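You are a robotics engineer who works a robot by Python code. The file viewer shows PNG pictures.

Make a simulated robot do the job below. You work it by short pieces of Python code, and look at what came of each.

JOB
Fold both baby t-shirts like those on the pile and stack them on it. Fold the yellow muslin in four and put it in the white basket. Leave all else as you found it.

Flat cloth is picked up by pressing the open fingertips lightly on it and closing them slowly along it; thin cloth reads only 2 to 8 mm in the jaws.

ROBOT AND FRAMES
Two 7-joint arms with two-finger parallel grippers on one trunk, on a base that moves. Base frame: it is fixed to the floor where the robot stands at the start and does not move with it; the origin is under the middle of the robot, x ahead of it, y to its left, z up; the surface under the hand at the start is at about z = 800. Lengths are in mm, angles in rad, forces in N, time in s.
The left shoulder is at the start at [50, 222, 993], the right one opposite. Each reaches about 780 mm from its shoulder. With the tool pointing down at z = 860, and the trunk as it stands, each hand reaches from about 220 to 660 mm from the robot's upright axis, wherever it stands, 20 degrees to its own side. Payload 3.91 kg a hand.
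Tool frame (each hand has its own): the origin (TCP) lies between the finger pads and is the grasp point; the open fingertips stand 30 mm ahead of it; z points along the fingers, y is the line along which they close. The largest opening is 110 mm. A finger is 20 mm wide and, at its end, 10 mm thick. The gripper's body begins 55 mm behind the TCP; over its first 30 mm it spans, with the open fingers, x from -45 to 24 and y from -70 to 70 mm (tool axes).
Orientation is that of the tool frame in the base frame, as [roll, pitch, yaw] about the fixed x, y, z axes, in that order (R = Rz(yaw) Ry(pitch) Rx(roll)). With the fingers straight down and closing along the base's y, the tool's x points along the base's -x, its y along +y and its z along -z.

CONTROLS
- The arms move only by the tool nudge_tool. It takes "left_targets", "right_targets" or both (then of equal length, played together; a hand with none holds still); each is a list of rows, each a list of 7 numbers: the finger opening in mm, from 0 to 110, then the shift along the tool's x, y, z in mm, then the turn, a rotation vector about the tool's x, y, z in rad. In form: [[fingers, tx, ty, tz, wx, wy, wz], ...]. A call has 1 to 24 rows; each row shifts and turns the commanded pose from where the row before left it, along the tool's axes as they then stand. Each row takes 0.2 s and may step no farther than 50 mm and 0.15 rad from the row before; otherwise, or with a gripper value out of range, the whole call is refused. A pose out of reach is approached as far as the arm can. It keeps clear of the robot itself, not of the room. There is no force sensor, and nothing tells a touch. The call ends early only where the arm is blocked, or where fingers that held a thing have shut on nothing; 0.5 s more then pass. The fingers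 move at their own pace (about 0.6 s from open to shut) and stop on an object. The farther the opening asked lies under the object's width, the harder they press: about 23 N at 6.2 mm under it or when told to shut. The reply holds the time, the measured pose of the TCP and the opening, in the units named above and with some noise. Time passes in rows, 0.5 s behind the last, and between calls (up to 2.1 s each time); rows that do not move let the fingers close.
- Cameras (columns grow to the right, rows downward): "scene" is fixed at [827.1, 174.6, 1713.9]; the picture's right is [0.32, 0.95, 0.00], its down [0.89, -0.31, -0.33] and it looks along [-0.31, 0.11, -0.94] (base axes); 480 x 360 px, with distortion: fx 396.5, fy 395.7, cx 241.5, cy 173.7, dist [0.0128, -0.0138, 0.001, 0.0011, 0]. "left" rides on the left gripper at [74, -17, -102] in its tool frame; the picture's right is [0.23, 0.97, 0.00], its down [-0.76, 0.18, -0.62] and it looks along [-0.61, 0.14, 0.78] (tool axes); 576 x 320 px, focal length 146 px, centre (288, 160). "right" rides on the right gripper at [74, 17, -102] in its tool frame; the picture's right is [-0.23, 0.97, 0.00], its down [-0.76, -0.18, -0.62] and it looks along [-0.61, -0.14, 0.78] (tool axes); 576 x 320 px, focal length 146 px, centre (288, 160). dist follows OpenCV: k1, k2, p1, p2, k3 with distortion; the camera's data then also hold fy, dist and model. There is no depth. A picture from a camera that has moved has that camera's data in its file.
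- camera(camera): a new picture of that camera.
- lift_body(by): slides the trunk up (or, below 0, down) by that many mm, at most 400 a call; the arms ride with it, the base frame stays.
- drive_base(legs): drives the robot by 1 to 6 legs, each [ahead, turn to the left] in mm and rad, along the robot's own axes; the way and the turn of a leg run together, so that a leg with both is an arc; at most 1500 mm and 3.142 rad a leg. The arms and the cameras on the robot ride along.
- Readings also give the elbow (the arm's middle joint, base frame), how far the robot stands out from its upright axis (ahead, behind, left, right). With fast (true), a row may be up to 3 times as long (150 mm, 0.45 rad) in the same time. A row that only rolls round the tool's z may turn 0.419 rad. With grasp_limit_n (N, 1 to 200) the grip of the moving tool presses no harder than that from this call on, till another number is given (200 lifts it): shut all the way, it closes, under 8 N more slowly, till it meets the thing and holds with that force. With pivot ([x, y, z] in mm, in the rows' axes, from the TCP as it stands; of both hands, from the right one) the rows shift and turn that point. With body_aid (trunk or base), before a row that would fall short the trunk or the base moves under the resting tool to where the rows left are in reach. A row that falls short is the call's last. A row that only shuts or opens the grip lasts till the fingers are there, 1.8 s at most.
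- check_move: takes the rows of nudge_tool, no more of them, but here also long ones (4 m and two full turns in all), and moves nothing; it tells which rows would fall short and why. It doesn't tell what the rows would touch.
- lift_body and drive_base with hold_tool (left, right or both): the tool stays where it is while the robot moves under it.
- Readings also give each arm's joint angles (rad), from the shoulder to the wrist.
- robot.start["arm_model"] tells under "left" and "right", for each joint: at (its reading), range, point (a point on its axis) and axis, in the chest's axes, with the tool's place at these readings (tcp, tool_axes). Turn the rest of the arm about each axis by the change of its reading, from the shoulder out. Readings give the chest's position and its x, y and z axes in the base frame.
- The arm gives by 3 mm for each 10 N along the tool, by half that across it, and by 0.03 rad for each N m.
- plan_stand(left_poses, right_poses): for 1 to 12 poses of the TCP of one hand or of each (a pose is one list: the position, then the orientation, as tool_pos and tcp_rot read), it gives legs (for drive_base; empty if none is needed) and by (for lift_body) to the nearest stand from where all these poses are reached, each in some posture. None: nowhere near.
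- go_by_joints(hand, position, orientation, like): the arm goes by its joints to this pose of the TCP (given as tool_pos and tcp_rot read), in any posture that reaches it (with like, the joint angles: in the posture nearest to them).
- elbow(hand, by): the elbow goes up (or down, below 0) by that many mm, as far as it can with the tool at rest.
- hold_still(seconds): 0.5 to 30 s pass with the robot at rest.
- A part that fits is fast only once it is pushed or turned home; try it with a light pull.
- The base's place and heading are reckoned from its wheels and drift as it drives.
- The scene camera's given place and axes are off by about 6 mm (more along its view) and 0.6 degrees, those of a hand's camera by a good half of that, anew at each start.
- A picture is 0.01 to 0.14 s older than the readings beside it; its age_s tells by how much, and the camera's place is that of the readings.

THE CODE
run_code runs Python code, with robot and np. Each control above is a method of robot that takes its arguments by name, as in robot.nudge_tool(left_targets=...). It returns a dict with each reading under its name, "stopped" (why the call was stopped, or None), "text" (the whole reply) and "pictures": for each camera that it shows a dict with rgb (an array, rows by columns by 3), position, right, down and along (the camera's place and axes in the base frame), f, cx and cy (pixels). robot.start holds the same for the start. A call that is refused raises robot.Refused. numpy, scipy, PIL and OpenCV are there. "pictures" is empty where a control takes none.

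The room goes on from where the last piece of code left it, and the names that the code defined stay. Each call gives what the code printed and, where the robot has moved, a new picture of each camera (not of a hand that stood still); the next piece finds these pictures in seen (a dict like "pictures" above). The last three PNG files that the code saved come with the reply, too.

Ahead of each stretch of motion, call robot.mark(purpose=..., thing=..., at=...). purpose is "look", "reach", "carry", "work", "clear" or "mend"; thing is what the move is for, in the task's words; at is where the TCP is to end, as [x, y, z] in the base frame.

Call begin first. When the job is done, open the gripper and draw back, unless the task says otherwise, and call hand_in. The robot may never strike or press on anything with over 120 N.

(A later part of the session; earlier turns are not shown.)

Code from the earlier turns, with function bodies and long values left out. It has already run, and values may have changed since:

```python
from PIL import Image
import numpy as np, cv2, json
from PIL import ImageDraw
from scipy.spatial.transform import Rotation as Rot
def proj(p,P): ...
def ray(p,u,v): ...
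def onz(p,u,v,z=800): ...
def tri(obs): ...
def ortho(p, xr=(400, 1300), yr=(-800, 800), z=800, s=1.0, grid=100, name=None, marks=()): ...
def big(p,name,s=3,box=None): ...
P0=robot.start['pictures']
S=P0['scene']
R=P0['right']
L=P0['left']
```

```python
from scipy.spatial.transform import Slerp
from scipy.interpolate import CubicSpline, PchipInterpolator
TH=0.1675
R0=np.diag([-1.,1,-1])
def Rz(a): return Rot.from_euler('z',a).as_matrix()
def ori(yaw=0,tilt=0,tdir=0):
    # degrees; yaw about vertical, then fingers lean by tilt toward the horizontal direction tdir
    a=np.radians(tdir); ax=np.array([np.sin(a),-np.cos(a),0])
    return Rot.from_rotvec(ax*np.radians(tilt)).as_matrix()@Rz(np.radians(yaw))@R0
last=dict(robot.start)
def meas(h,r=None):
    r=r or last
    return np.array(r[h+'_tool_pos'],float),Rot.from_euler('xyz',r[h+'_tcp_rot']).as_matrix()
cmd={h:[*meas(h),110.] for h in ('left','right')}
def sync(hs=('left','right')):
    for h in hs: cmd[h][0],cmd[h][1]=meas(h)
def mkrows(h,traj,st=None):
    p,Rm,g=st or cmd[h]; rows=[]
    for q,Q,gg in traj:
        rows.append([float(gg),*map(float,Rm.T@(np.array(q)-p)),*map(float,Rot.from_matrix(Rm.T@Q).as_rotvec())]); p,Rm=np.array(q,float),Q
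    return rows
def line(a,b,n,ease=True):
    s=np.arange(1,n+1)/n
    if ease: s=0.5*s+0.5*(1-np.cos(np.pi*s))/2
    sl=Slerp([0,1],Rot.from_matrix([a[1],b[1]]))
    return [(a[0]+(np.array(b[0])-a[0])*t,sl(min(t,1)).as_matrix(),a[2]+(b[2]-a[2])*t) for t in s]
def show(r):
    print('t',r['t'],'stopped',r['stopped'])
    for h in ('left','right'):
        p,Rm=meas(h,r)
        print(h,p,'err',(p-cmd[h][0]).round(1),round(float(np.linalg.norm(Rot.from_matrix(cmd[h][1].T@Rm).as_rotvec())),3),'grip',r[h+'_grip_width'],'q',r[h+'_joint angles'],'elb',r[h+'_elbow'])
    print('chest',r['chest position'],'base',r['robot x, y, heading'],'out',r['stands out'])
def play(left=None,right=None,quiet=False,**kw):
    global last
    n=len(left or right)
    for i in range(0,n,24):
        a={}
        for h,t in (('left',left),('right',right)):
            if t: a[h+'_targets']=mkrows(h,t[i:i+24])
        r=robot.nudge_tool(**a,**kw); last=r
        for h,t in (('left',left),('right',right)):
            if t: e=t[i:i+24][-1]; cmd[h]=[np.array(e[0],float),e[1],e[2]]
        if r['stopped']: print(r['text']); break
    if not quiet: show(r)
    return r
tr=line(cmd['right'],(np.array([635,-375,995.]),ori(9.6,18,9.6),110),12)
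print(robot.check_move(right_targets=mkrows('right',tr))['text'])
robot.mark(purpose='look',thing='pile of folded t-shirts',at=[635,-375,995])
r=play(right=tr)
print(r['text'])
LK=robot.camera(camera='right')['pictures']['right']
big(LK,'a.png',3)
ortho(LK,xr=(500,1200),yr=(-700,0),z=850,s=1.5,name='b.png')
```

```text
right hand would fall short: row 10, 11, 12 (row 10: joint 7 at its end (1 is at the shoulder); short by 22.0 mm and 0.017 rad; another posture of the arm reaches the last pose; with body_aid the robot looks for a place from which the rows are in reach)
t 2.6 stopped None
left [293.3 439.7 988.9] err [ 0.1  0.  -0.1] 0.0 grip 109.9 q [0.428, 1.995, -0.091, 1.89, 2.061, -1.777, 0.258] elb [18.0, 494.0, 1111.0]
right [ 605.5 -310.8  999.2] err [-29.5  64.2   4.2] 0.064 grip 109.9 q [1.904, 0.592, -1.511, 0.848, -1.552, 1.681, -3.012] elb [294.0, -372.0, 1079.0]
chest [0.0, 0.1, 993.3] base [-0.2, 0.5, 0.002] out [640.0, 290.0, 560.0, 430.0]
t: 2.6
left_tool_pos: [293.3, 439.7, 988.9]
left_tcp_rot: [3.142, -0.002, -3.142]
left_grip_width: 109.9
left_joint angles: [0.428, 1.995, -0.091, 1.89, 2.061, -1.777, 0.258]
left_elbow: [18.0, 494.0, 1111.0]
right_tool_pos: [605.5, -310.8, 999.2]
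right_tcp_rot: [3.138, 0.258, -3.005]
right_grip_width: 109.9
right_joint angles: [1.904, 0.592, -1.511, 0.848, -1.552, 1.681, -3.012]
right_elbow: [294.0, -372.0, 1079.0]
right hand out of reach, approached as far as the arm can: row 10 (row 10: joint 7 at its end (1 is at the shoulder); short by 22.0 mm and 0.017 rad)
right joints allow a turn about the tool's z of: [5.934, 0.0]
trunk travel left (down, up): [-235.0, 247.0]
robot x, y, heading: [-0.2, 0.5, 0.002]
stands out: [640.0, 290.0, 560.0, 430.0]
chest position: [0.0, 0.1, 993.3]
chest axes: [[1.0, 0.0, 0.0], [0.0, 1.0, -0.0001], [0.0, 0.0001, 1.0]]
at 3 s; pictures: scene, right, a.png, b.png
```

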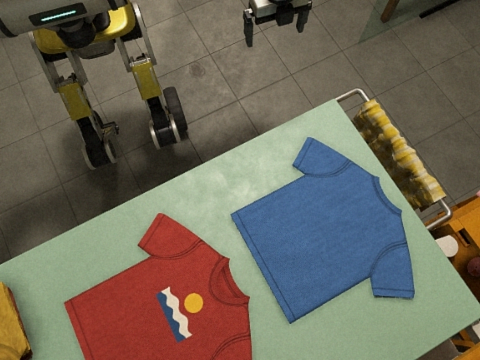

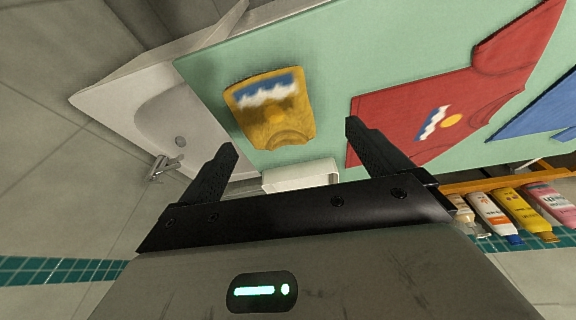

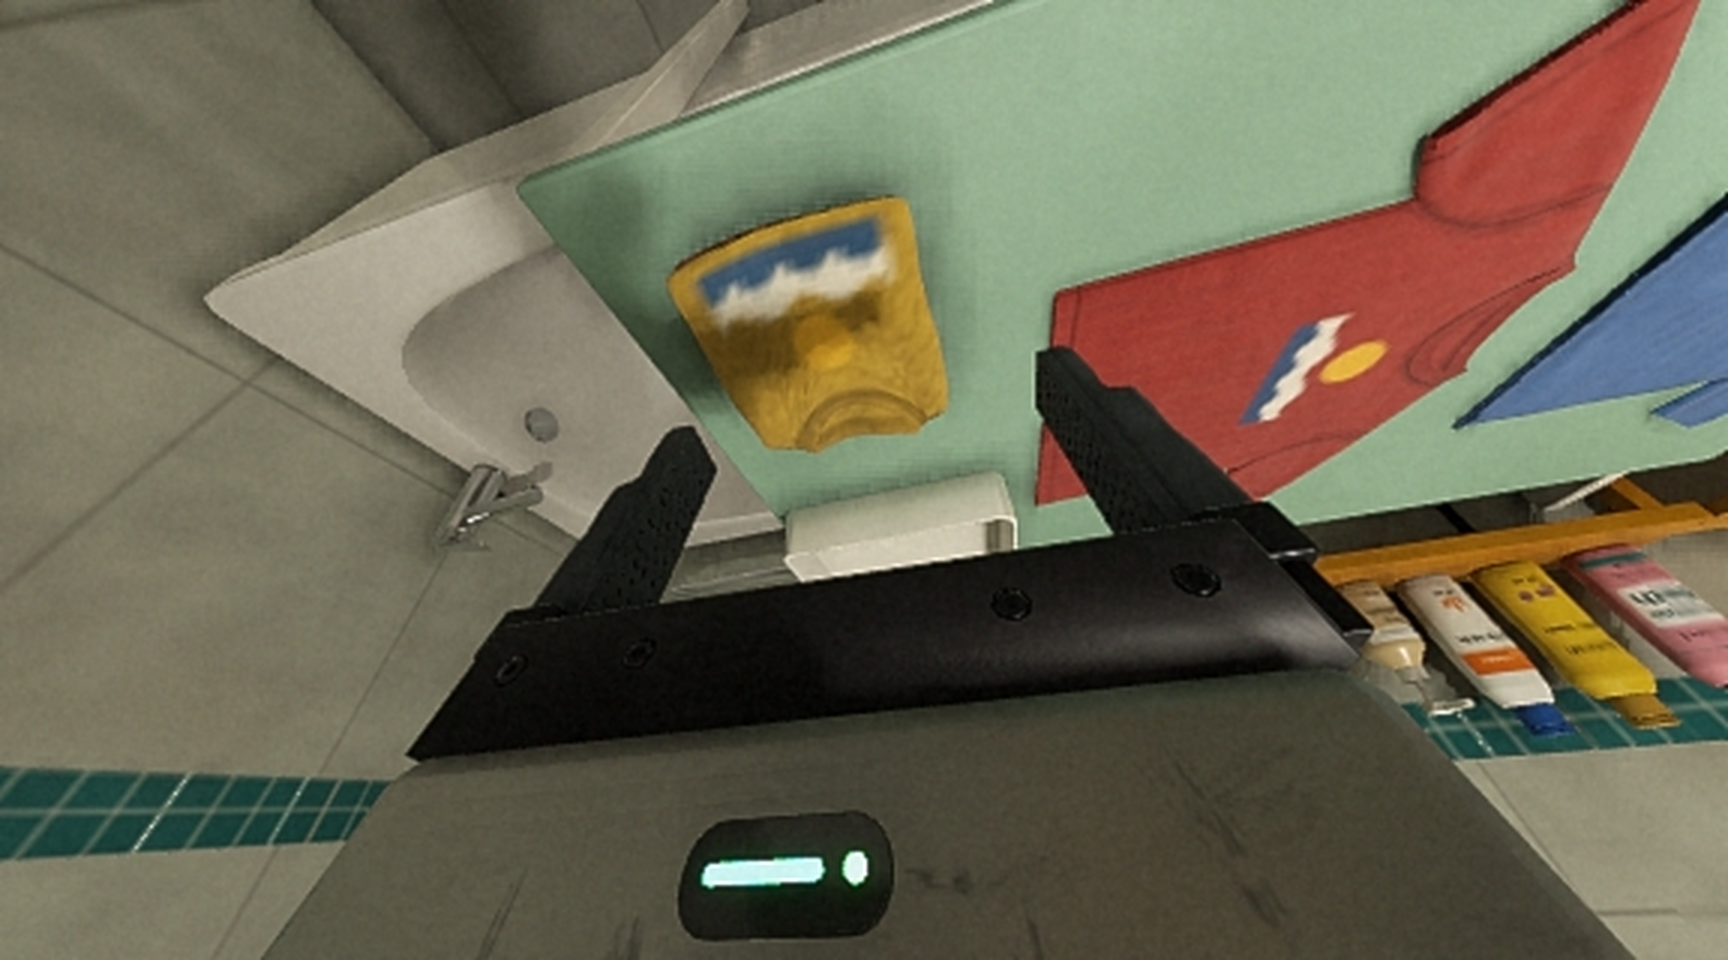

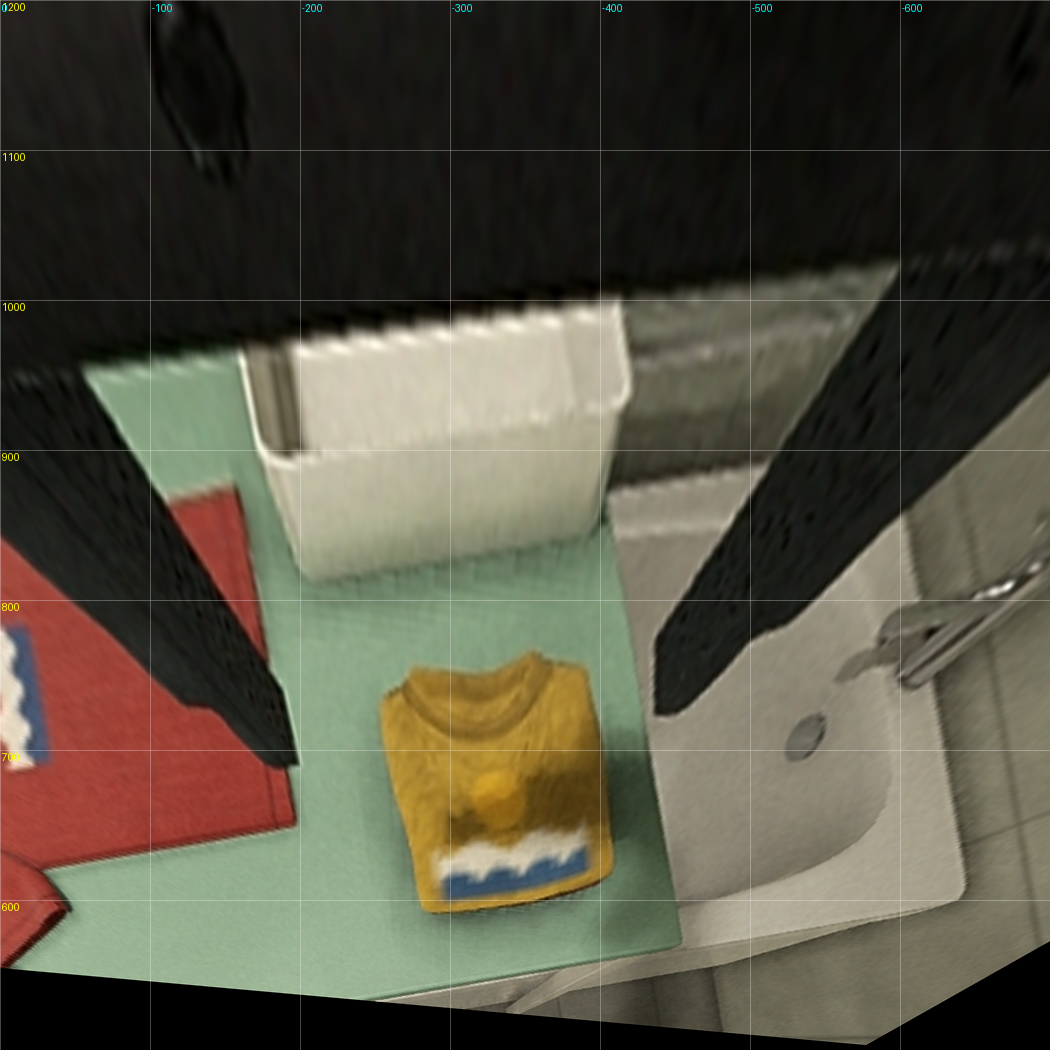

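```python
sync(['right'])
def T2B(p):  # table frame -> base frame
    return Rz(TH)@np.array(p,float)
def B2T(p): return Rz(-TH)@np.array(p,float)
def totab(p):
    q=dict(p)
    for k in ('position','right','down','along'): q[k]=Rz(-TH)@np.array(p[k],float)
    return q
def avgpic(c,n=6):
    ps=[robot.camera(camera=c)['pictures'][c] for i in range(n)]
    q=dict(ps[0]); q['rgb']=np.mean([p['rgb'] for p in ps],0).round().astype(np.uint8)
    for k in ('position','right','down','along'): q[k]=np.mean([p[k] for p in ps],0)
    return q
LK=avgpic('right'); S1=avgpic('scene')
print(LK['position'])
big(LK,'a.png',8,(210,50,350,200))
big(S1,'b.png',10,(0,270,70,360))
ortho(totab(LK),xr=(450,1150),yr=(-650,150),z=800,s=1.5,name='c.png',grid=50)
k=lambda q,s=3,o=(0,0):(q[0]/s-.5+.5/s+o[0],q[1]/s-.5+.5/s+o[1])
print('print blue corner right',tri([(LK,*k((697,283))),(R,*k((452,375),8,(110,140)))]))
print('print blue corner left',tri([(LK,*k((880,218))),(R,*k((655,290),8,(110,140)))]))
print('pile near right',tri([(LK,*k((668,280))),(R,*k((420,370),8,(110,140)))]))
print('table corner',tri([(LK,*k((518,186))),(R,*k((240,255),8,(110,140)))]))
print('red hem near',tri([(LK,*k((1056,290))),(R,*k((1092,308),8,(110,140)))]))
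print('red hem far',tri([(LK,*k((1036,506))),(L,*k((860,632),8,(0,150)))]))
print('basket bottom near left',tri([(LK,*k((1002,472))),(L,*k((680,555),8,(0,150)))]))
print('basket top near left',tri([(LK,*k((1010,516))),(L,*k((530,675),8,(0,150)))]))
print('basket top near right',tri([(LK,*k((787,558))),(L,*k((0,660),8,(0,150)))]))
```

```text
[ 506.3 -307.7 1078.3]
print blue corner right (array([ 628.2, -396.2,  839.7]), array([1.1, 1.1]))
print blue corner left (array([ 604.6, -293.5,  842.5]), array([1., 1.]))
pile near right (array([ 627.3, -413.2,  834.7]), array([1.2, 1.2]))
table corner (array([ 584.9, -483.2,  800.5]), array([0.8, 0.8]))
red hem near (array([ 678.1, -175. ,  806. ]), array([1.6, 1.6]))
red hem far (array([ 930.7, -134.7,  813.9]), array([2.9, 2.9]))
basket bottom near left (array([ 870.7, -180.7,  809.8]), array([0., 0.]))
basket top near left (array([ 872. , -185.7,  862.3]), array([0.6, 0.6]))
basket top near right (array([ 927.1, -413.4,  855.3]), array([0.7, 0.7]))
at 3 s; pictures: a.png, b.png, c.png
```

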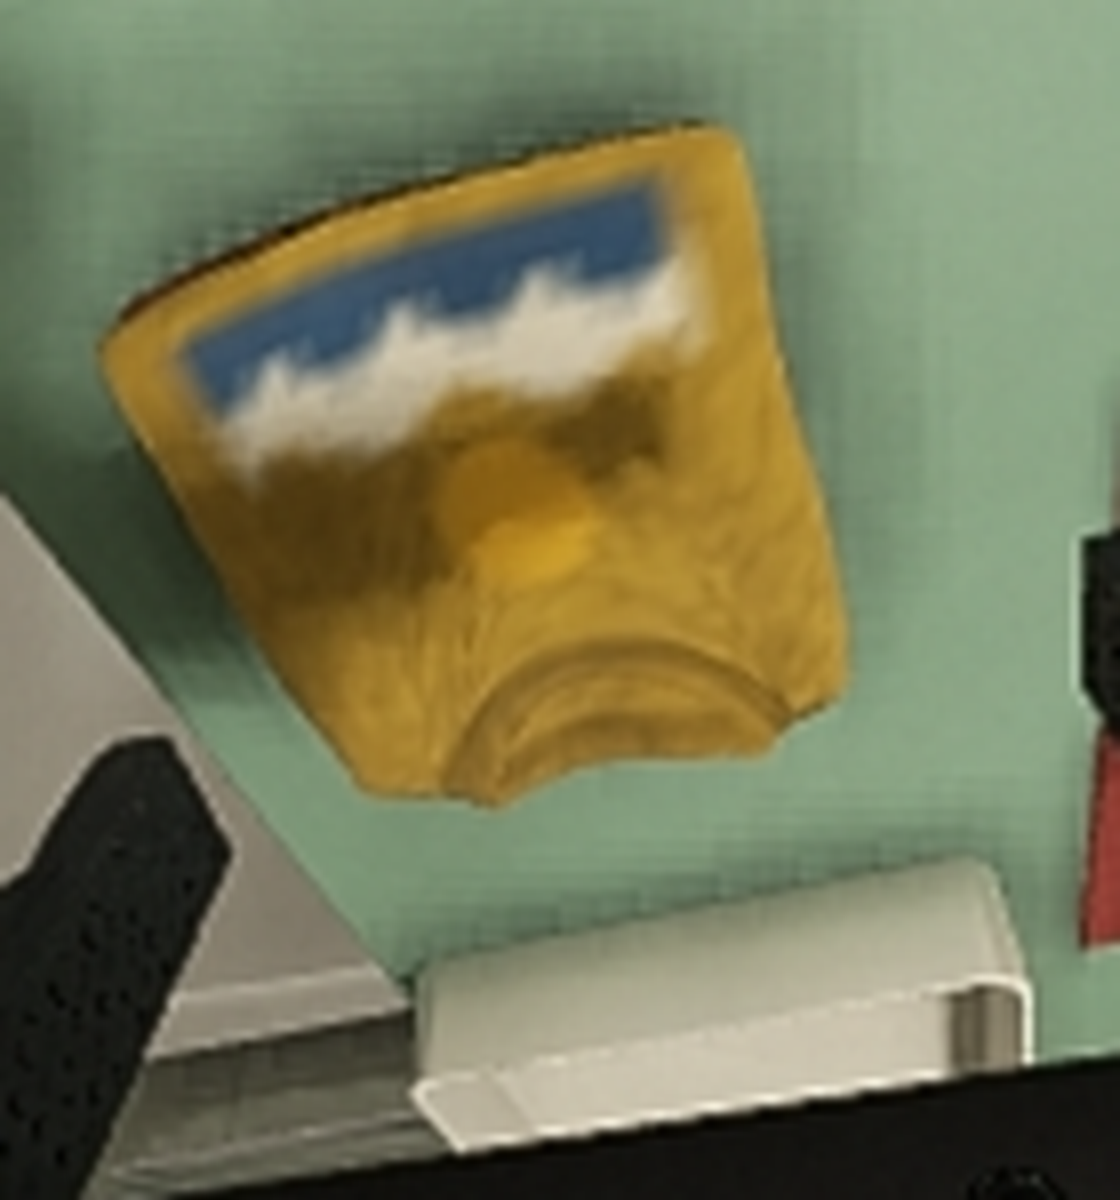

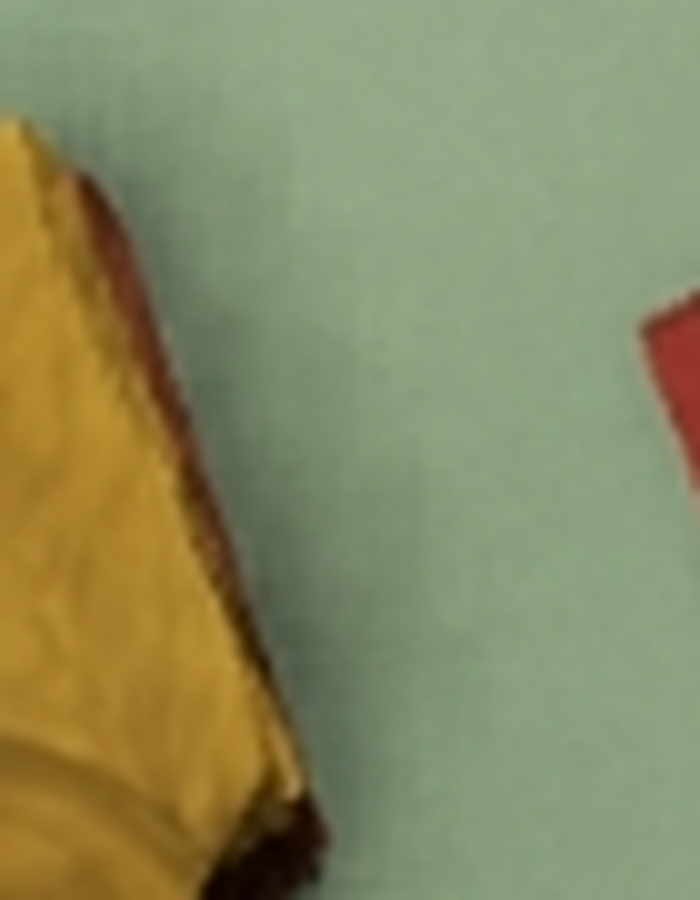

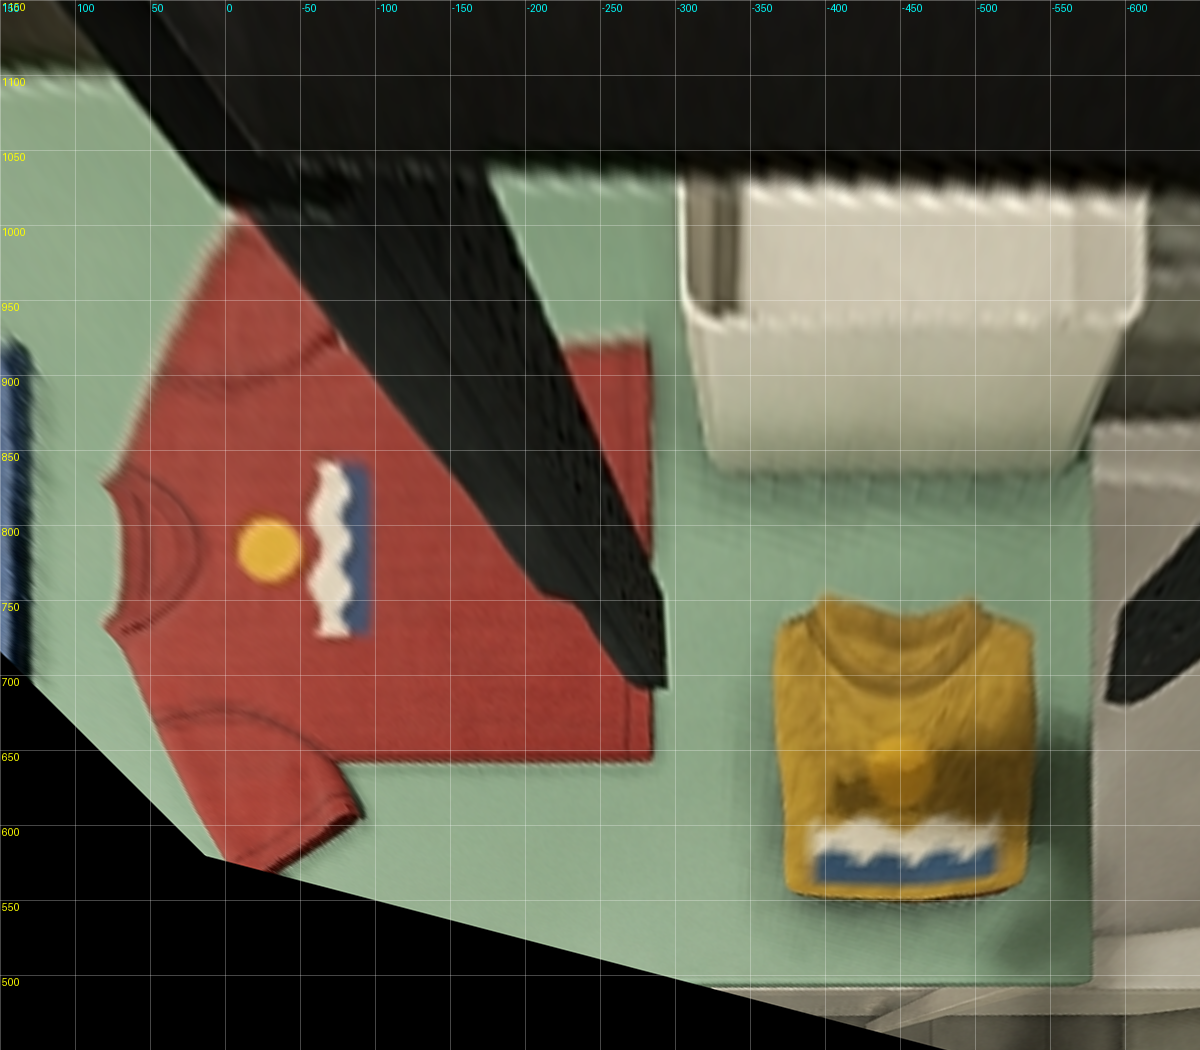

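```python
from scipy.optimize import least_squares
AM=robot.start['arm_model']
def fk(h,q,full=False):
    m=AM[h]; Rm=np.eye(3); t=np.zeros(3); pts=[]
    for i in range(7):
        a=np.array(m['axis'][i]); a=a/np.linalg.norm(a); p=np.array(m['point'][i])
        pts.append(Rm@p+t)
        Ri=Rot.from_rotvec(a*(q[i]-m['at'][i])).as_matrix()
        t=t+Rm@(p-Ri@p); Rm=Rm@Ri
    P=Rm@np.array(m['tcp'])+t; Q=Rm@np.array(m['tool_axes']).T
    return (P,Q,np.array(pts)) if full else (P,Q)
def ik(h,p,Rm,q0,w=3.0):
    rg=np.array(AM[h]['range']); lo,hi=rg[:,0]+.03,rg[:,1]-.03; q0=np.clip(q0,lo+1e-3,hi-1e-3)
    def f(q):
        P,Q=fk(h,q)
        lim=np.maximum(0,0.25-np.minimum(q-lo,hi-q))
        return np.r_[P-p,300*Rot.from_matrix(Q.T@Rm).as_rotvec(),w*(q-q0),8*lim]
    s=least_squares(f,q0,bounds=(lo,hi)); e=f(s.x)
    return s.x,np.linalg.norm(e[:3]),np.linalg.norm(e[3:6])/300
print(fk('right',last['right_joint angles'])[0]+[0,0,993.3],last['right_tool_pos'])
qL=np.array(last['left_joint angles'])
def tryseq(h,seq,q=None,cz=993):
    q=qL.copy() if q is None else q
    for p,Rm in seq:
        q,e,er=ik(h,np.array(p,float)-[0,0,cz],Rm,q)
        pts=fk(h,q,True)[2]
        print(h,np.round(p),'e',round(e,1),round(er,3),'q',q.round(2),'elb',(pts[3]+[0,0,cz]).round())
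    return q
tryseq('left',[((360,90,930),ori(-90)),((360,90,830),ori(-90)),((225,90,845),ori(-90,15,180)),((340,90,960),ori(-90,25,180)),((470,90,845),ori(-90,40,180)),((620,90,830),ori(-90)),((370,90,850),ori(-90,45,0))])
tryseq('right',[((440,-155,930),ori(90)),((440,-155,830),ori(90)),((305,-155,845),ori(90,15,180)),((340,-155,880),ori(90,25,180)),((385,-155,845),ori(90,40,180)),((535,-155,830),ori(90)),((460,-155,850),ori(90,45,0))])
ortho(L,xr=(-800,1200),yr=(-200,2000),z=0,s=0.5,grid=200,name='a.png')
ortho(S,xr=(-800,1200),yr=(-200,2000),z=0,s=0.5,grid=200,name='b.png')
```

```text
[ 605.39068871 -310.95278518  999.34290718] [605.5, -310.8, 999.2]
left [360  90 930] e 5.6 0.012 q [-1.12  2.54  1.5   1.98  1.98 -1.59 -0.21] elb [ 281.  375. 1103.]
left [360  90 830] e 12.9 0.026 q [-1.12  2.54  1.18  2.09  1.84 -1.27 -0.19] elb [ 283.  377. 1097.]
left [225  90 845] e 4.3 0.009 q [-1.12  2.54  1.3   2.36  2.1  -1.28  0.03] elb [ 283.  376. 1099.]
left [340  90 960] e 21.8 0.045 q [-1.12  2.54  1.47  1.79  2.37 -1.76 -0.33] elb [ 281.  375. 1102.]
left [470  90 845] e 104.5 0.22 q [-1.12  2.54  1.03  1.56  2.44 -1.59 -0.77] elb [ 284.  378. 1094.]
left [620  90 830] e 118.6 0.228 q [-1.12  2.54  1.04  1.52  1.94 -1.12 -0.79] elb [ 284.  378. 1094.]
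left [370  90 850] e 17.4 0.037 q [-1.12  2.54  1.16  2.48  0.93 -1.41  0.41] elb [ 283.  377. 1096.]
right [ 440 -155  930] e 0.2 0.0 q [-0.91  2.54  1.1   1.71  2.09 -1.46 -0.63] elb [ 257. -377. 1142.]
right [ 440 -155  830] e 0.1 0.0 q [-1.07  2.54  1.    1.79  1.93 -1.24 -0.56] elb [ 278. -378. 1106.]
right [ 305 -155  845] e 0.0 0.0 q [-0.95  2.42  0.99  2.15  2.15 -1.32 -0.41] elb [ 247. -406. 1121.]
right [ 340 -155  880] e 0.1 0.0 q [-0.98  2.5   1.03  1.87  2.35 -1.53 -0.59] elb [ 263. -387. 1122.]
right [ 385 -155  845] e 31.2 0.065 q [-1.12  2.54  0.97  1.63  2.44 -1.66 -0.77] elb [ 284. -378. 1093.]
right [ 535 -155  830] e 40.4 0.081 q [-1.12  2.54  1.02  1.55  1.95 -1.23 -0.78] elb [ 284. -378. 1094.]
right [ 460 -155  850] e 0.1 0.0 q [-1.03  2.41  0.95  2.27  0.86 -1.14  0.19] elb [ 255. -409. 1101.]
at 3 s; pictures: a.png, b.png
```

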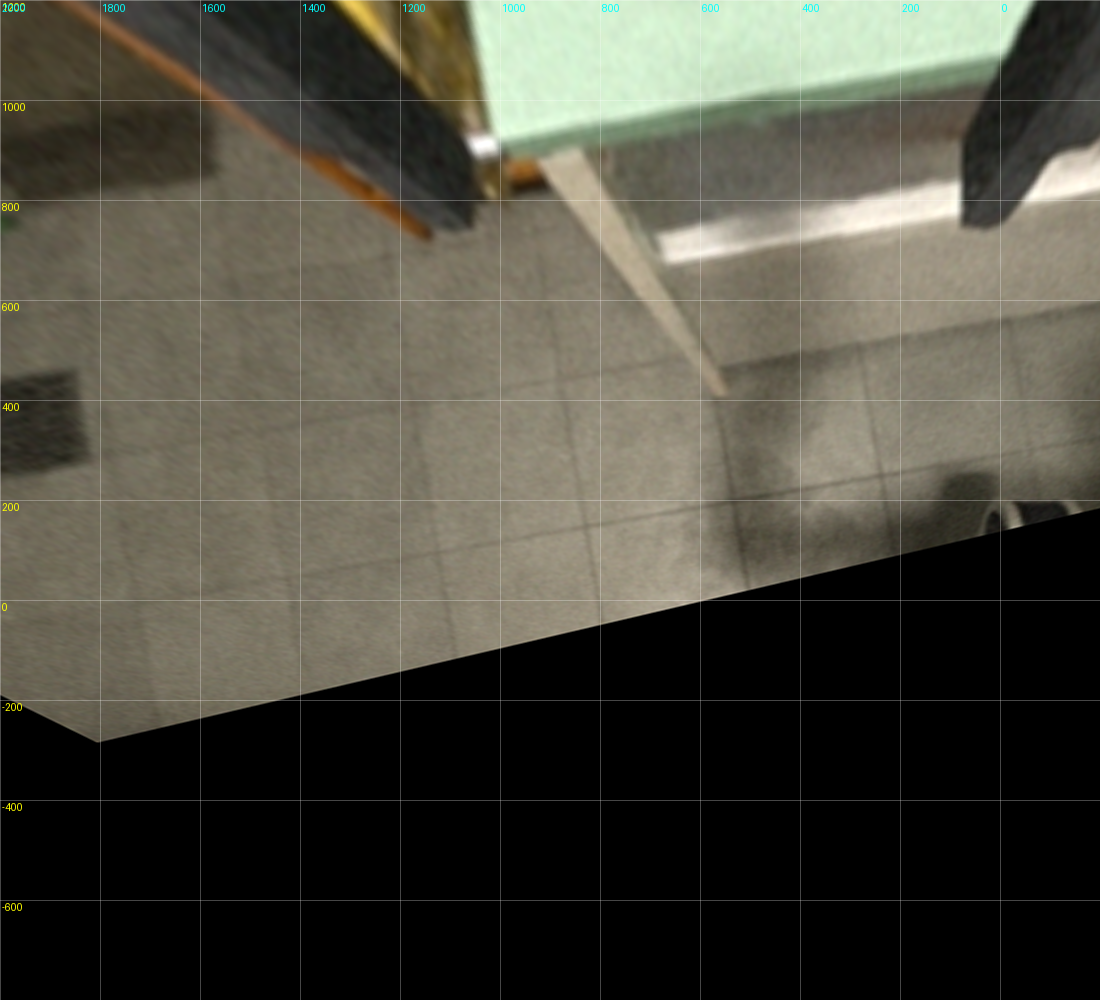

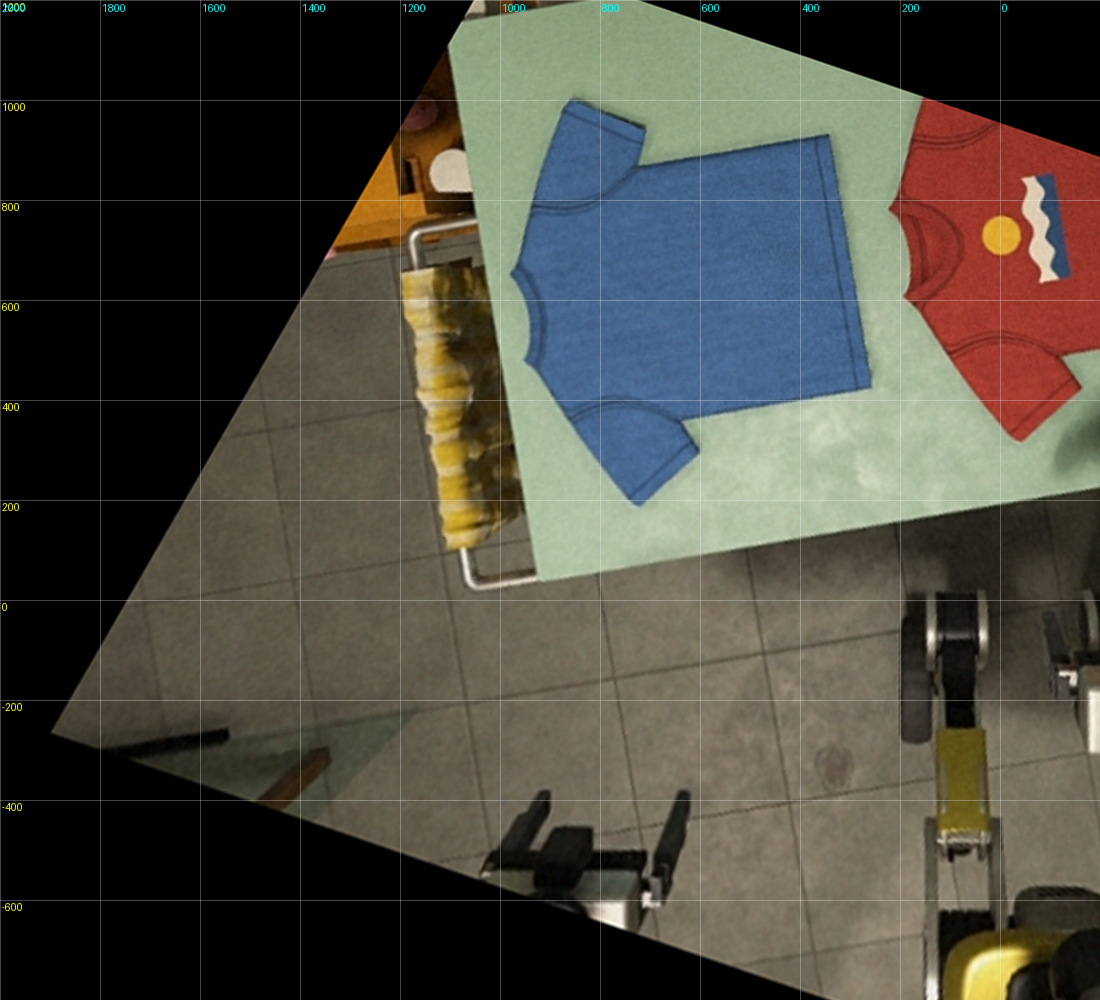

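```python
qG=np.array([1.7,0.5,-1.5,1.5,1.7,-1.6,0.0])
for cz in (993,1060):
  print(cz)
  tryseq('left',[((360,90,930),ori(-90)),((360,90,830),ori(-90)),((225,90,845),ori(-90,15,180)),((340,90,960),ori(-90,25,180)),((470,90,845),ori(-90,40,180)),((620,90,830),ori(-90)),((370,90,850),ori(-90,45,0))],qG,cz)
  tryseq('right',[((440,-155,930),ori(90)),((440,-155,830),ori(90)),((305,-155,845),ori(90,15,180)),((340,-155,880),ori(90,25,180)),((385,-155,845),ori(90,40,180)),((535,-155,830),ori(90)),((460,-155,850),ori(90,45,0))],qG,cz)
ortho(totab(S1),xr=(450,1150),yr=(-400,700),z=805,s=1.5,name='c.png',grid=50)
```

```text
993
left [360  90 930] e 0.0 0.0 q [ 1.84  0.57 -1.43  1.96  1.89 -1.74 -0.14] elb [ 301.  367. 1065.]
left [360  90 830] e 0.0 0.0 q [ 1.66  0.6  -1.57  2.05  1.66 -1.58 -0.12] elb [ 306.  374. 1016.]
left [225  90 845] e 0.0 0.0 q [ 1.68  0.61 -1.52  2.35  1.97 -1.54  0.17] elb [ 303.  377. 1021.]
left [340  90 960] e 0.1 0.0 q [ 1.92  0.51 -1.55  1.7   2.32 -1.85 -0.27] elb [ 303.  350. 1085.]
left [470  90 845] e 0.2 0.001 q [ 1.73  0.11 -2.    0.77  2.39 -1.98 -0.92] elb [ 346.  235. 1031.]
left [620  90 830] e 0.3 0.001 q [ 1.7  -0.11 -2.14  0.29  2.16 -1.53 -1.22] elb [ 343.  174. 1019.]
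left [370  90 850] e 0.2 0.0 q [ 1.74  0.57 -1.75  2.48  0.84 -1.68  0.35] elb [ 309.  365. 1032.]
right [ 440 -155  930] e 0.0 0.0 q [ 1.84  0.67 -1.51  1.7   1.81 -1.76 -0.51] elb [ 286. -392. 1060.]
right [ 440 -155  830] e 0.0 0.0 q [ 1.67  0.71 -1.61  1.79  1.65 -1.58 -0.48] elb [ 288. -400. 1016.]
right [ 305 -155  845] e 0.0 0.0 q [ 1.71  0.83 -1.59  2.15  1.94 -1.65 -0.24] elb [ 263. -429. 1021.]
right [ 340 -155  880] e 0.0 0.0 q [ 1.78  0.73 -1.64  1.87  2.15 -1.78 -0.39] elb [ 279. -407. 1041.]
right [ 385 -155  845] e 0.0 0.0 q [ 1.76  0.55 -1.86  1.47  2.29 -1.85 -0.66] elb [ 310. -361. 1036.]
right [ 535 -155  830] e 0.0 0.0 q [ 1.82  0.47 -1.9   1.3   1.84 -1.43 -0.8 ] elb [ 317. -341. 1054.]
right [ 460 -155  850] e 0.1 0.0 q [ 1.75  0.85 -1.8   2.27  0.81 -1.35 -0.01] elb [ 259. -433. 1026.]
1060
left [360  90 930] e 0.0 0.0 q [ 1.7   0.59 -1.5   2.03  1.73 -1.65 -0.12] elb [ 305.  372. 1095.]
left [360  90 830] e 0.0 0.0 q [ 1.52  0.6  -1.66  2.05  1.48 -1.49 -0.12] elb [ 307.  373. 1045.]
left [225  90 845] e 0.0 0.0 q [ 1.5   0.61 -1.64  2.35  1.71 -1.49  0.16] elb [ 304.  377. 1040.]
left [340  90 960] e 0.0 0.0 q [ 1.72  0.53 -1.52  1.78  2.15 -1.79 -0.25] elb [ 313.  356. 1102.]
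left [470  90 845] e 0.2 0.001 q [ 1.55  0.1  -1.86  0.72  2.18 -1.94 -0.94] elb [ 348.  234. 1047.]
left [620  90 830] e 0.4 0.001 q [ 1.55 -0.11 -1.99  0.27  1.97 -1.45 -1.22] elb [ 344.  172. 1047.]
left [370  90 850] e 0.2 0.0 q [ 1.41  0.58 -1.78  2.43  0.51 -1.73  0.29] elb [ 306.  368. 1015.]
right [ 440 -155  930] e 0.0 0.0 q [ 1.69  0.7  -1.52  1.78  1.68 -1.67 -0.49] elb [ 289. -399. 1089.]
right [ 440 -155  830] e 0.0 0.0 q [ 1.51  0.7  -1.63  1.79  1.51 -1.49 -0.48] elb [ 289. -400. 1045.]
right [ 305 -155  845] e 0.0 0.0 q [ 1.52  0.83 -1.63  2.15  1.74 -1.57 -0.25] elb [ 265. -429. 1048.]
right [ 340 -155  880] e 0.0 0.0 q [ 1.56  0.74 -1.58  1.89  1.96 -1.73 -0.4 ] elb [ 283. -409. 1057.]
right [ 385 -155  845] e 0.0 0.0 q [ 1.54  0.55 -1.76  1.44  2.11 -1.82 -0.67] elb [ 314. -361. 1049.]
right [ 535 -155  830] e 0.0 0.0 q [ 1.62  0.49 -1.79  1.29  1.67 -1.39 -0.77] elb [ 322. -344. 1069.]
right [ 460 -155  850] e 0.1 0.0 q [ 1.45  0.85 -1.73  2.23  0.55 -1.35 -0.01] elb [ 260. -432. 1031.]
at 3 s; pictures: c.png
```

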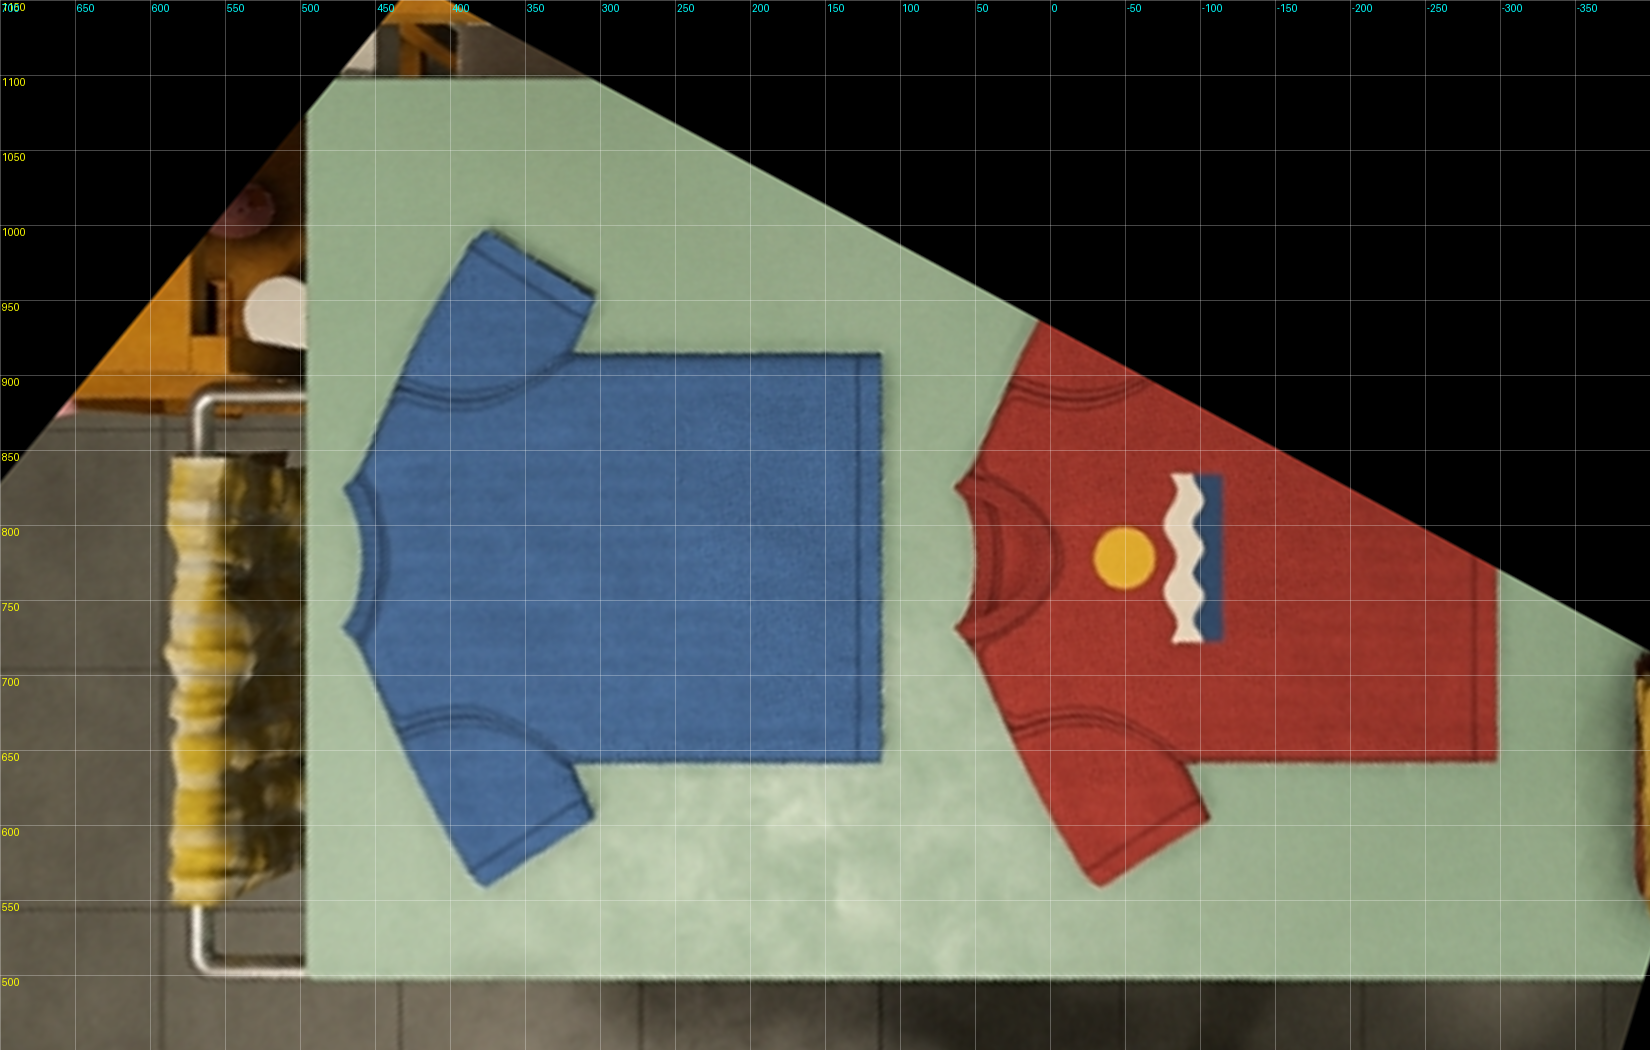

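```python
def rpy(Rm): return [float(a) for a in Rot.from_matrix(Rm).as_euler('xyz')]
def gbj(h,p,Rm,like):
    global last
    r=robot.go_by_joints(hand=h,position=[float(a) for a in p],orientation=rpy(Rm),like=[float(a) for a in like]); last=r
    cmd[h][0],cmd[h][1]=np.array(p,float),Rm; show(r); return r
robot.mark(purpose='reach',thing='blue t-shirt',at=[425,-163,950])
try:
    gbj('right',(425,-163,950),ori(90),[1.84,0.67,-1.51,1.7,1.81,-1.76,-0.51])
    robot.mark(purpose='reach',thing='blue t-shirt',at=[350,88,950])
    gbj('left',(350,88,950),ori(-90),[1.84,0.57,-1.43,1.96,1.89,-1.74,-0.14])
except robot.Refused as e: print('refused',e)
```

```text
t 7.9 stopped None
left [293.2 439.6 989. ] err [ 0.  -0.1  0. ] 0.0 grip 109.9 q [0.429, 1.991, -0.093, 1.892, 2.059, -1.777, 0.26] elb [18.0, 495.0, 1111.0]
right [ 424.5 -163.4  949.8] err [-0.5 -0.4 -0.2] 0.003 grip 109.9 q [1.861, 0.71, -1.463, 1.751, 1.848, -1.815, -0.482] elb [278.0, -401.0, 1064.0]
chest [0.0, -0.1, 993.9] base [-0.2, 0.5, 0.002] out [500.0, 290.0, 560.0, 460.0]
t 11.4 stopped None
left [350.1  88.1 950.1] err [0.1 0.1 0.1] 0.005 grip 109.9 q [1.927, 0.567, -1.456, 1.953, 1.97, -1.737, -0.136] elb [295.0, 365.0, 1086.0]
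right [ 424.9 -163.1  950.2] err [-0.1 -0.1  0.2] 0.005 grip 109.9 q [1.866, 0.709, -1.464, 1.745, 1.854, -1.815, -0.483] elb [278.0, -401.0, 1064.0]
chest [-0.0, -0.0, 992.5] base [-0.2, 0.5, 0.002] out [500.0, 290.0, 420.0, 460.0]
at 11 s; pictures: scene, right, left
```

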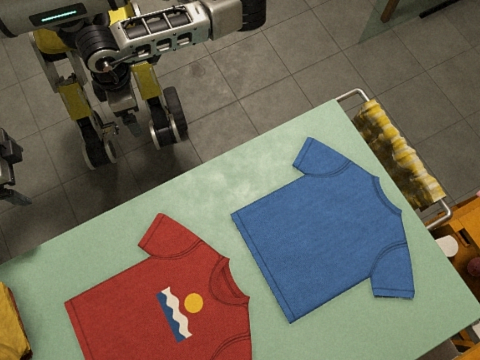

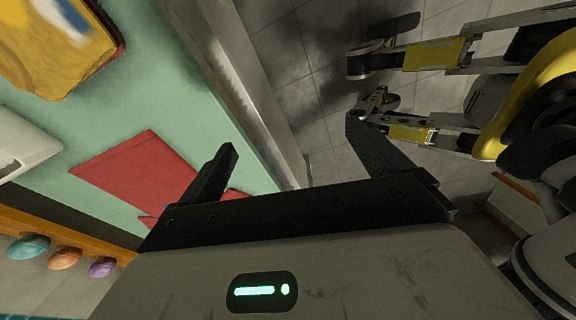

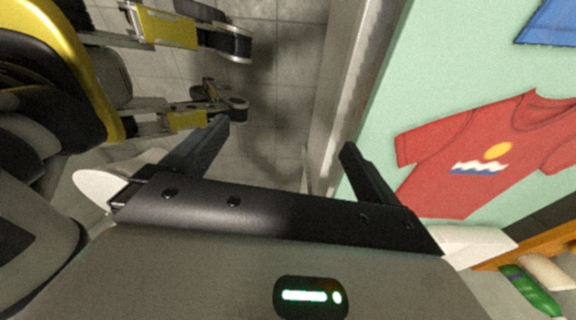

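```python
R2=avgpic('right'); L2=avgpic('left'); S2=avgpic('scene')
big(R2,'a.png',3); big(L2,'b.png',3)
a=ortho(totab(R2),xr=(450,1150),yr=(-650,150),z=803,s=1.0,grid=50); b=ortho(totab(L2),xr=(450,1150),yr=(-650,250),z=803,s=1.0,grid=50)
im=Image.new('RGB',(a.width+b.width,a.height)); im.paste(a,(0,0)); im.paste(b,(a.width,0)); im.save('c.png')
```

```text
at 11 s; pictures: a.png, b.png, c.png
```

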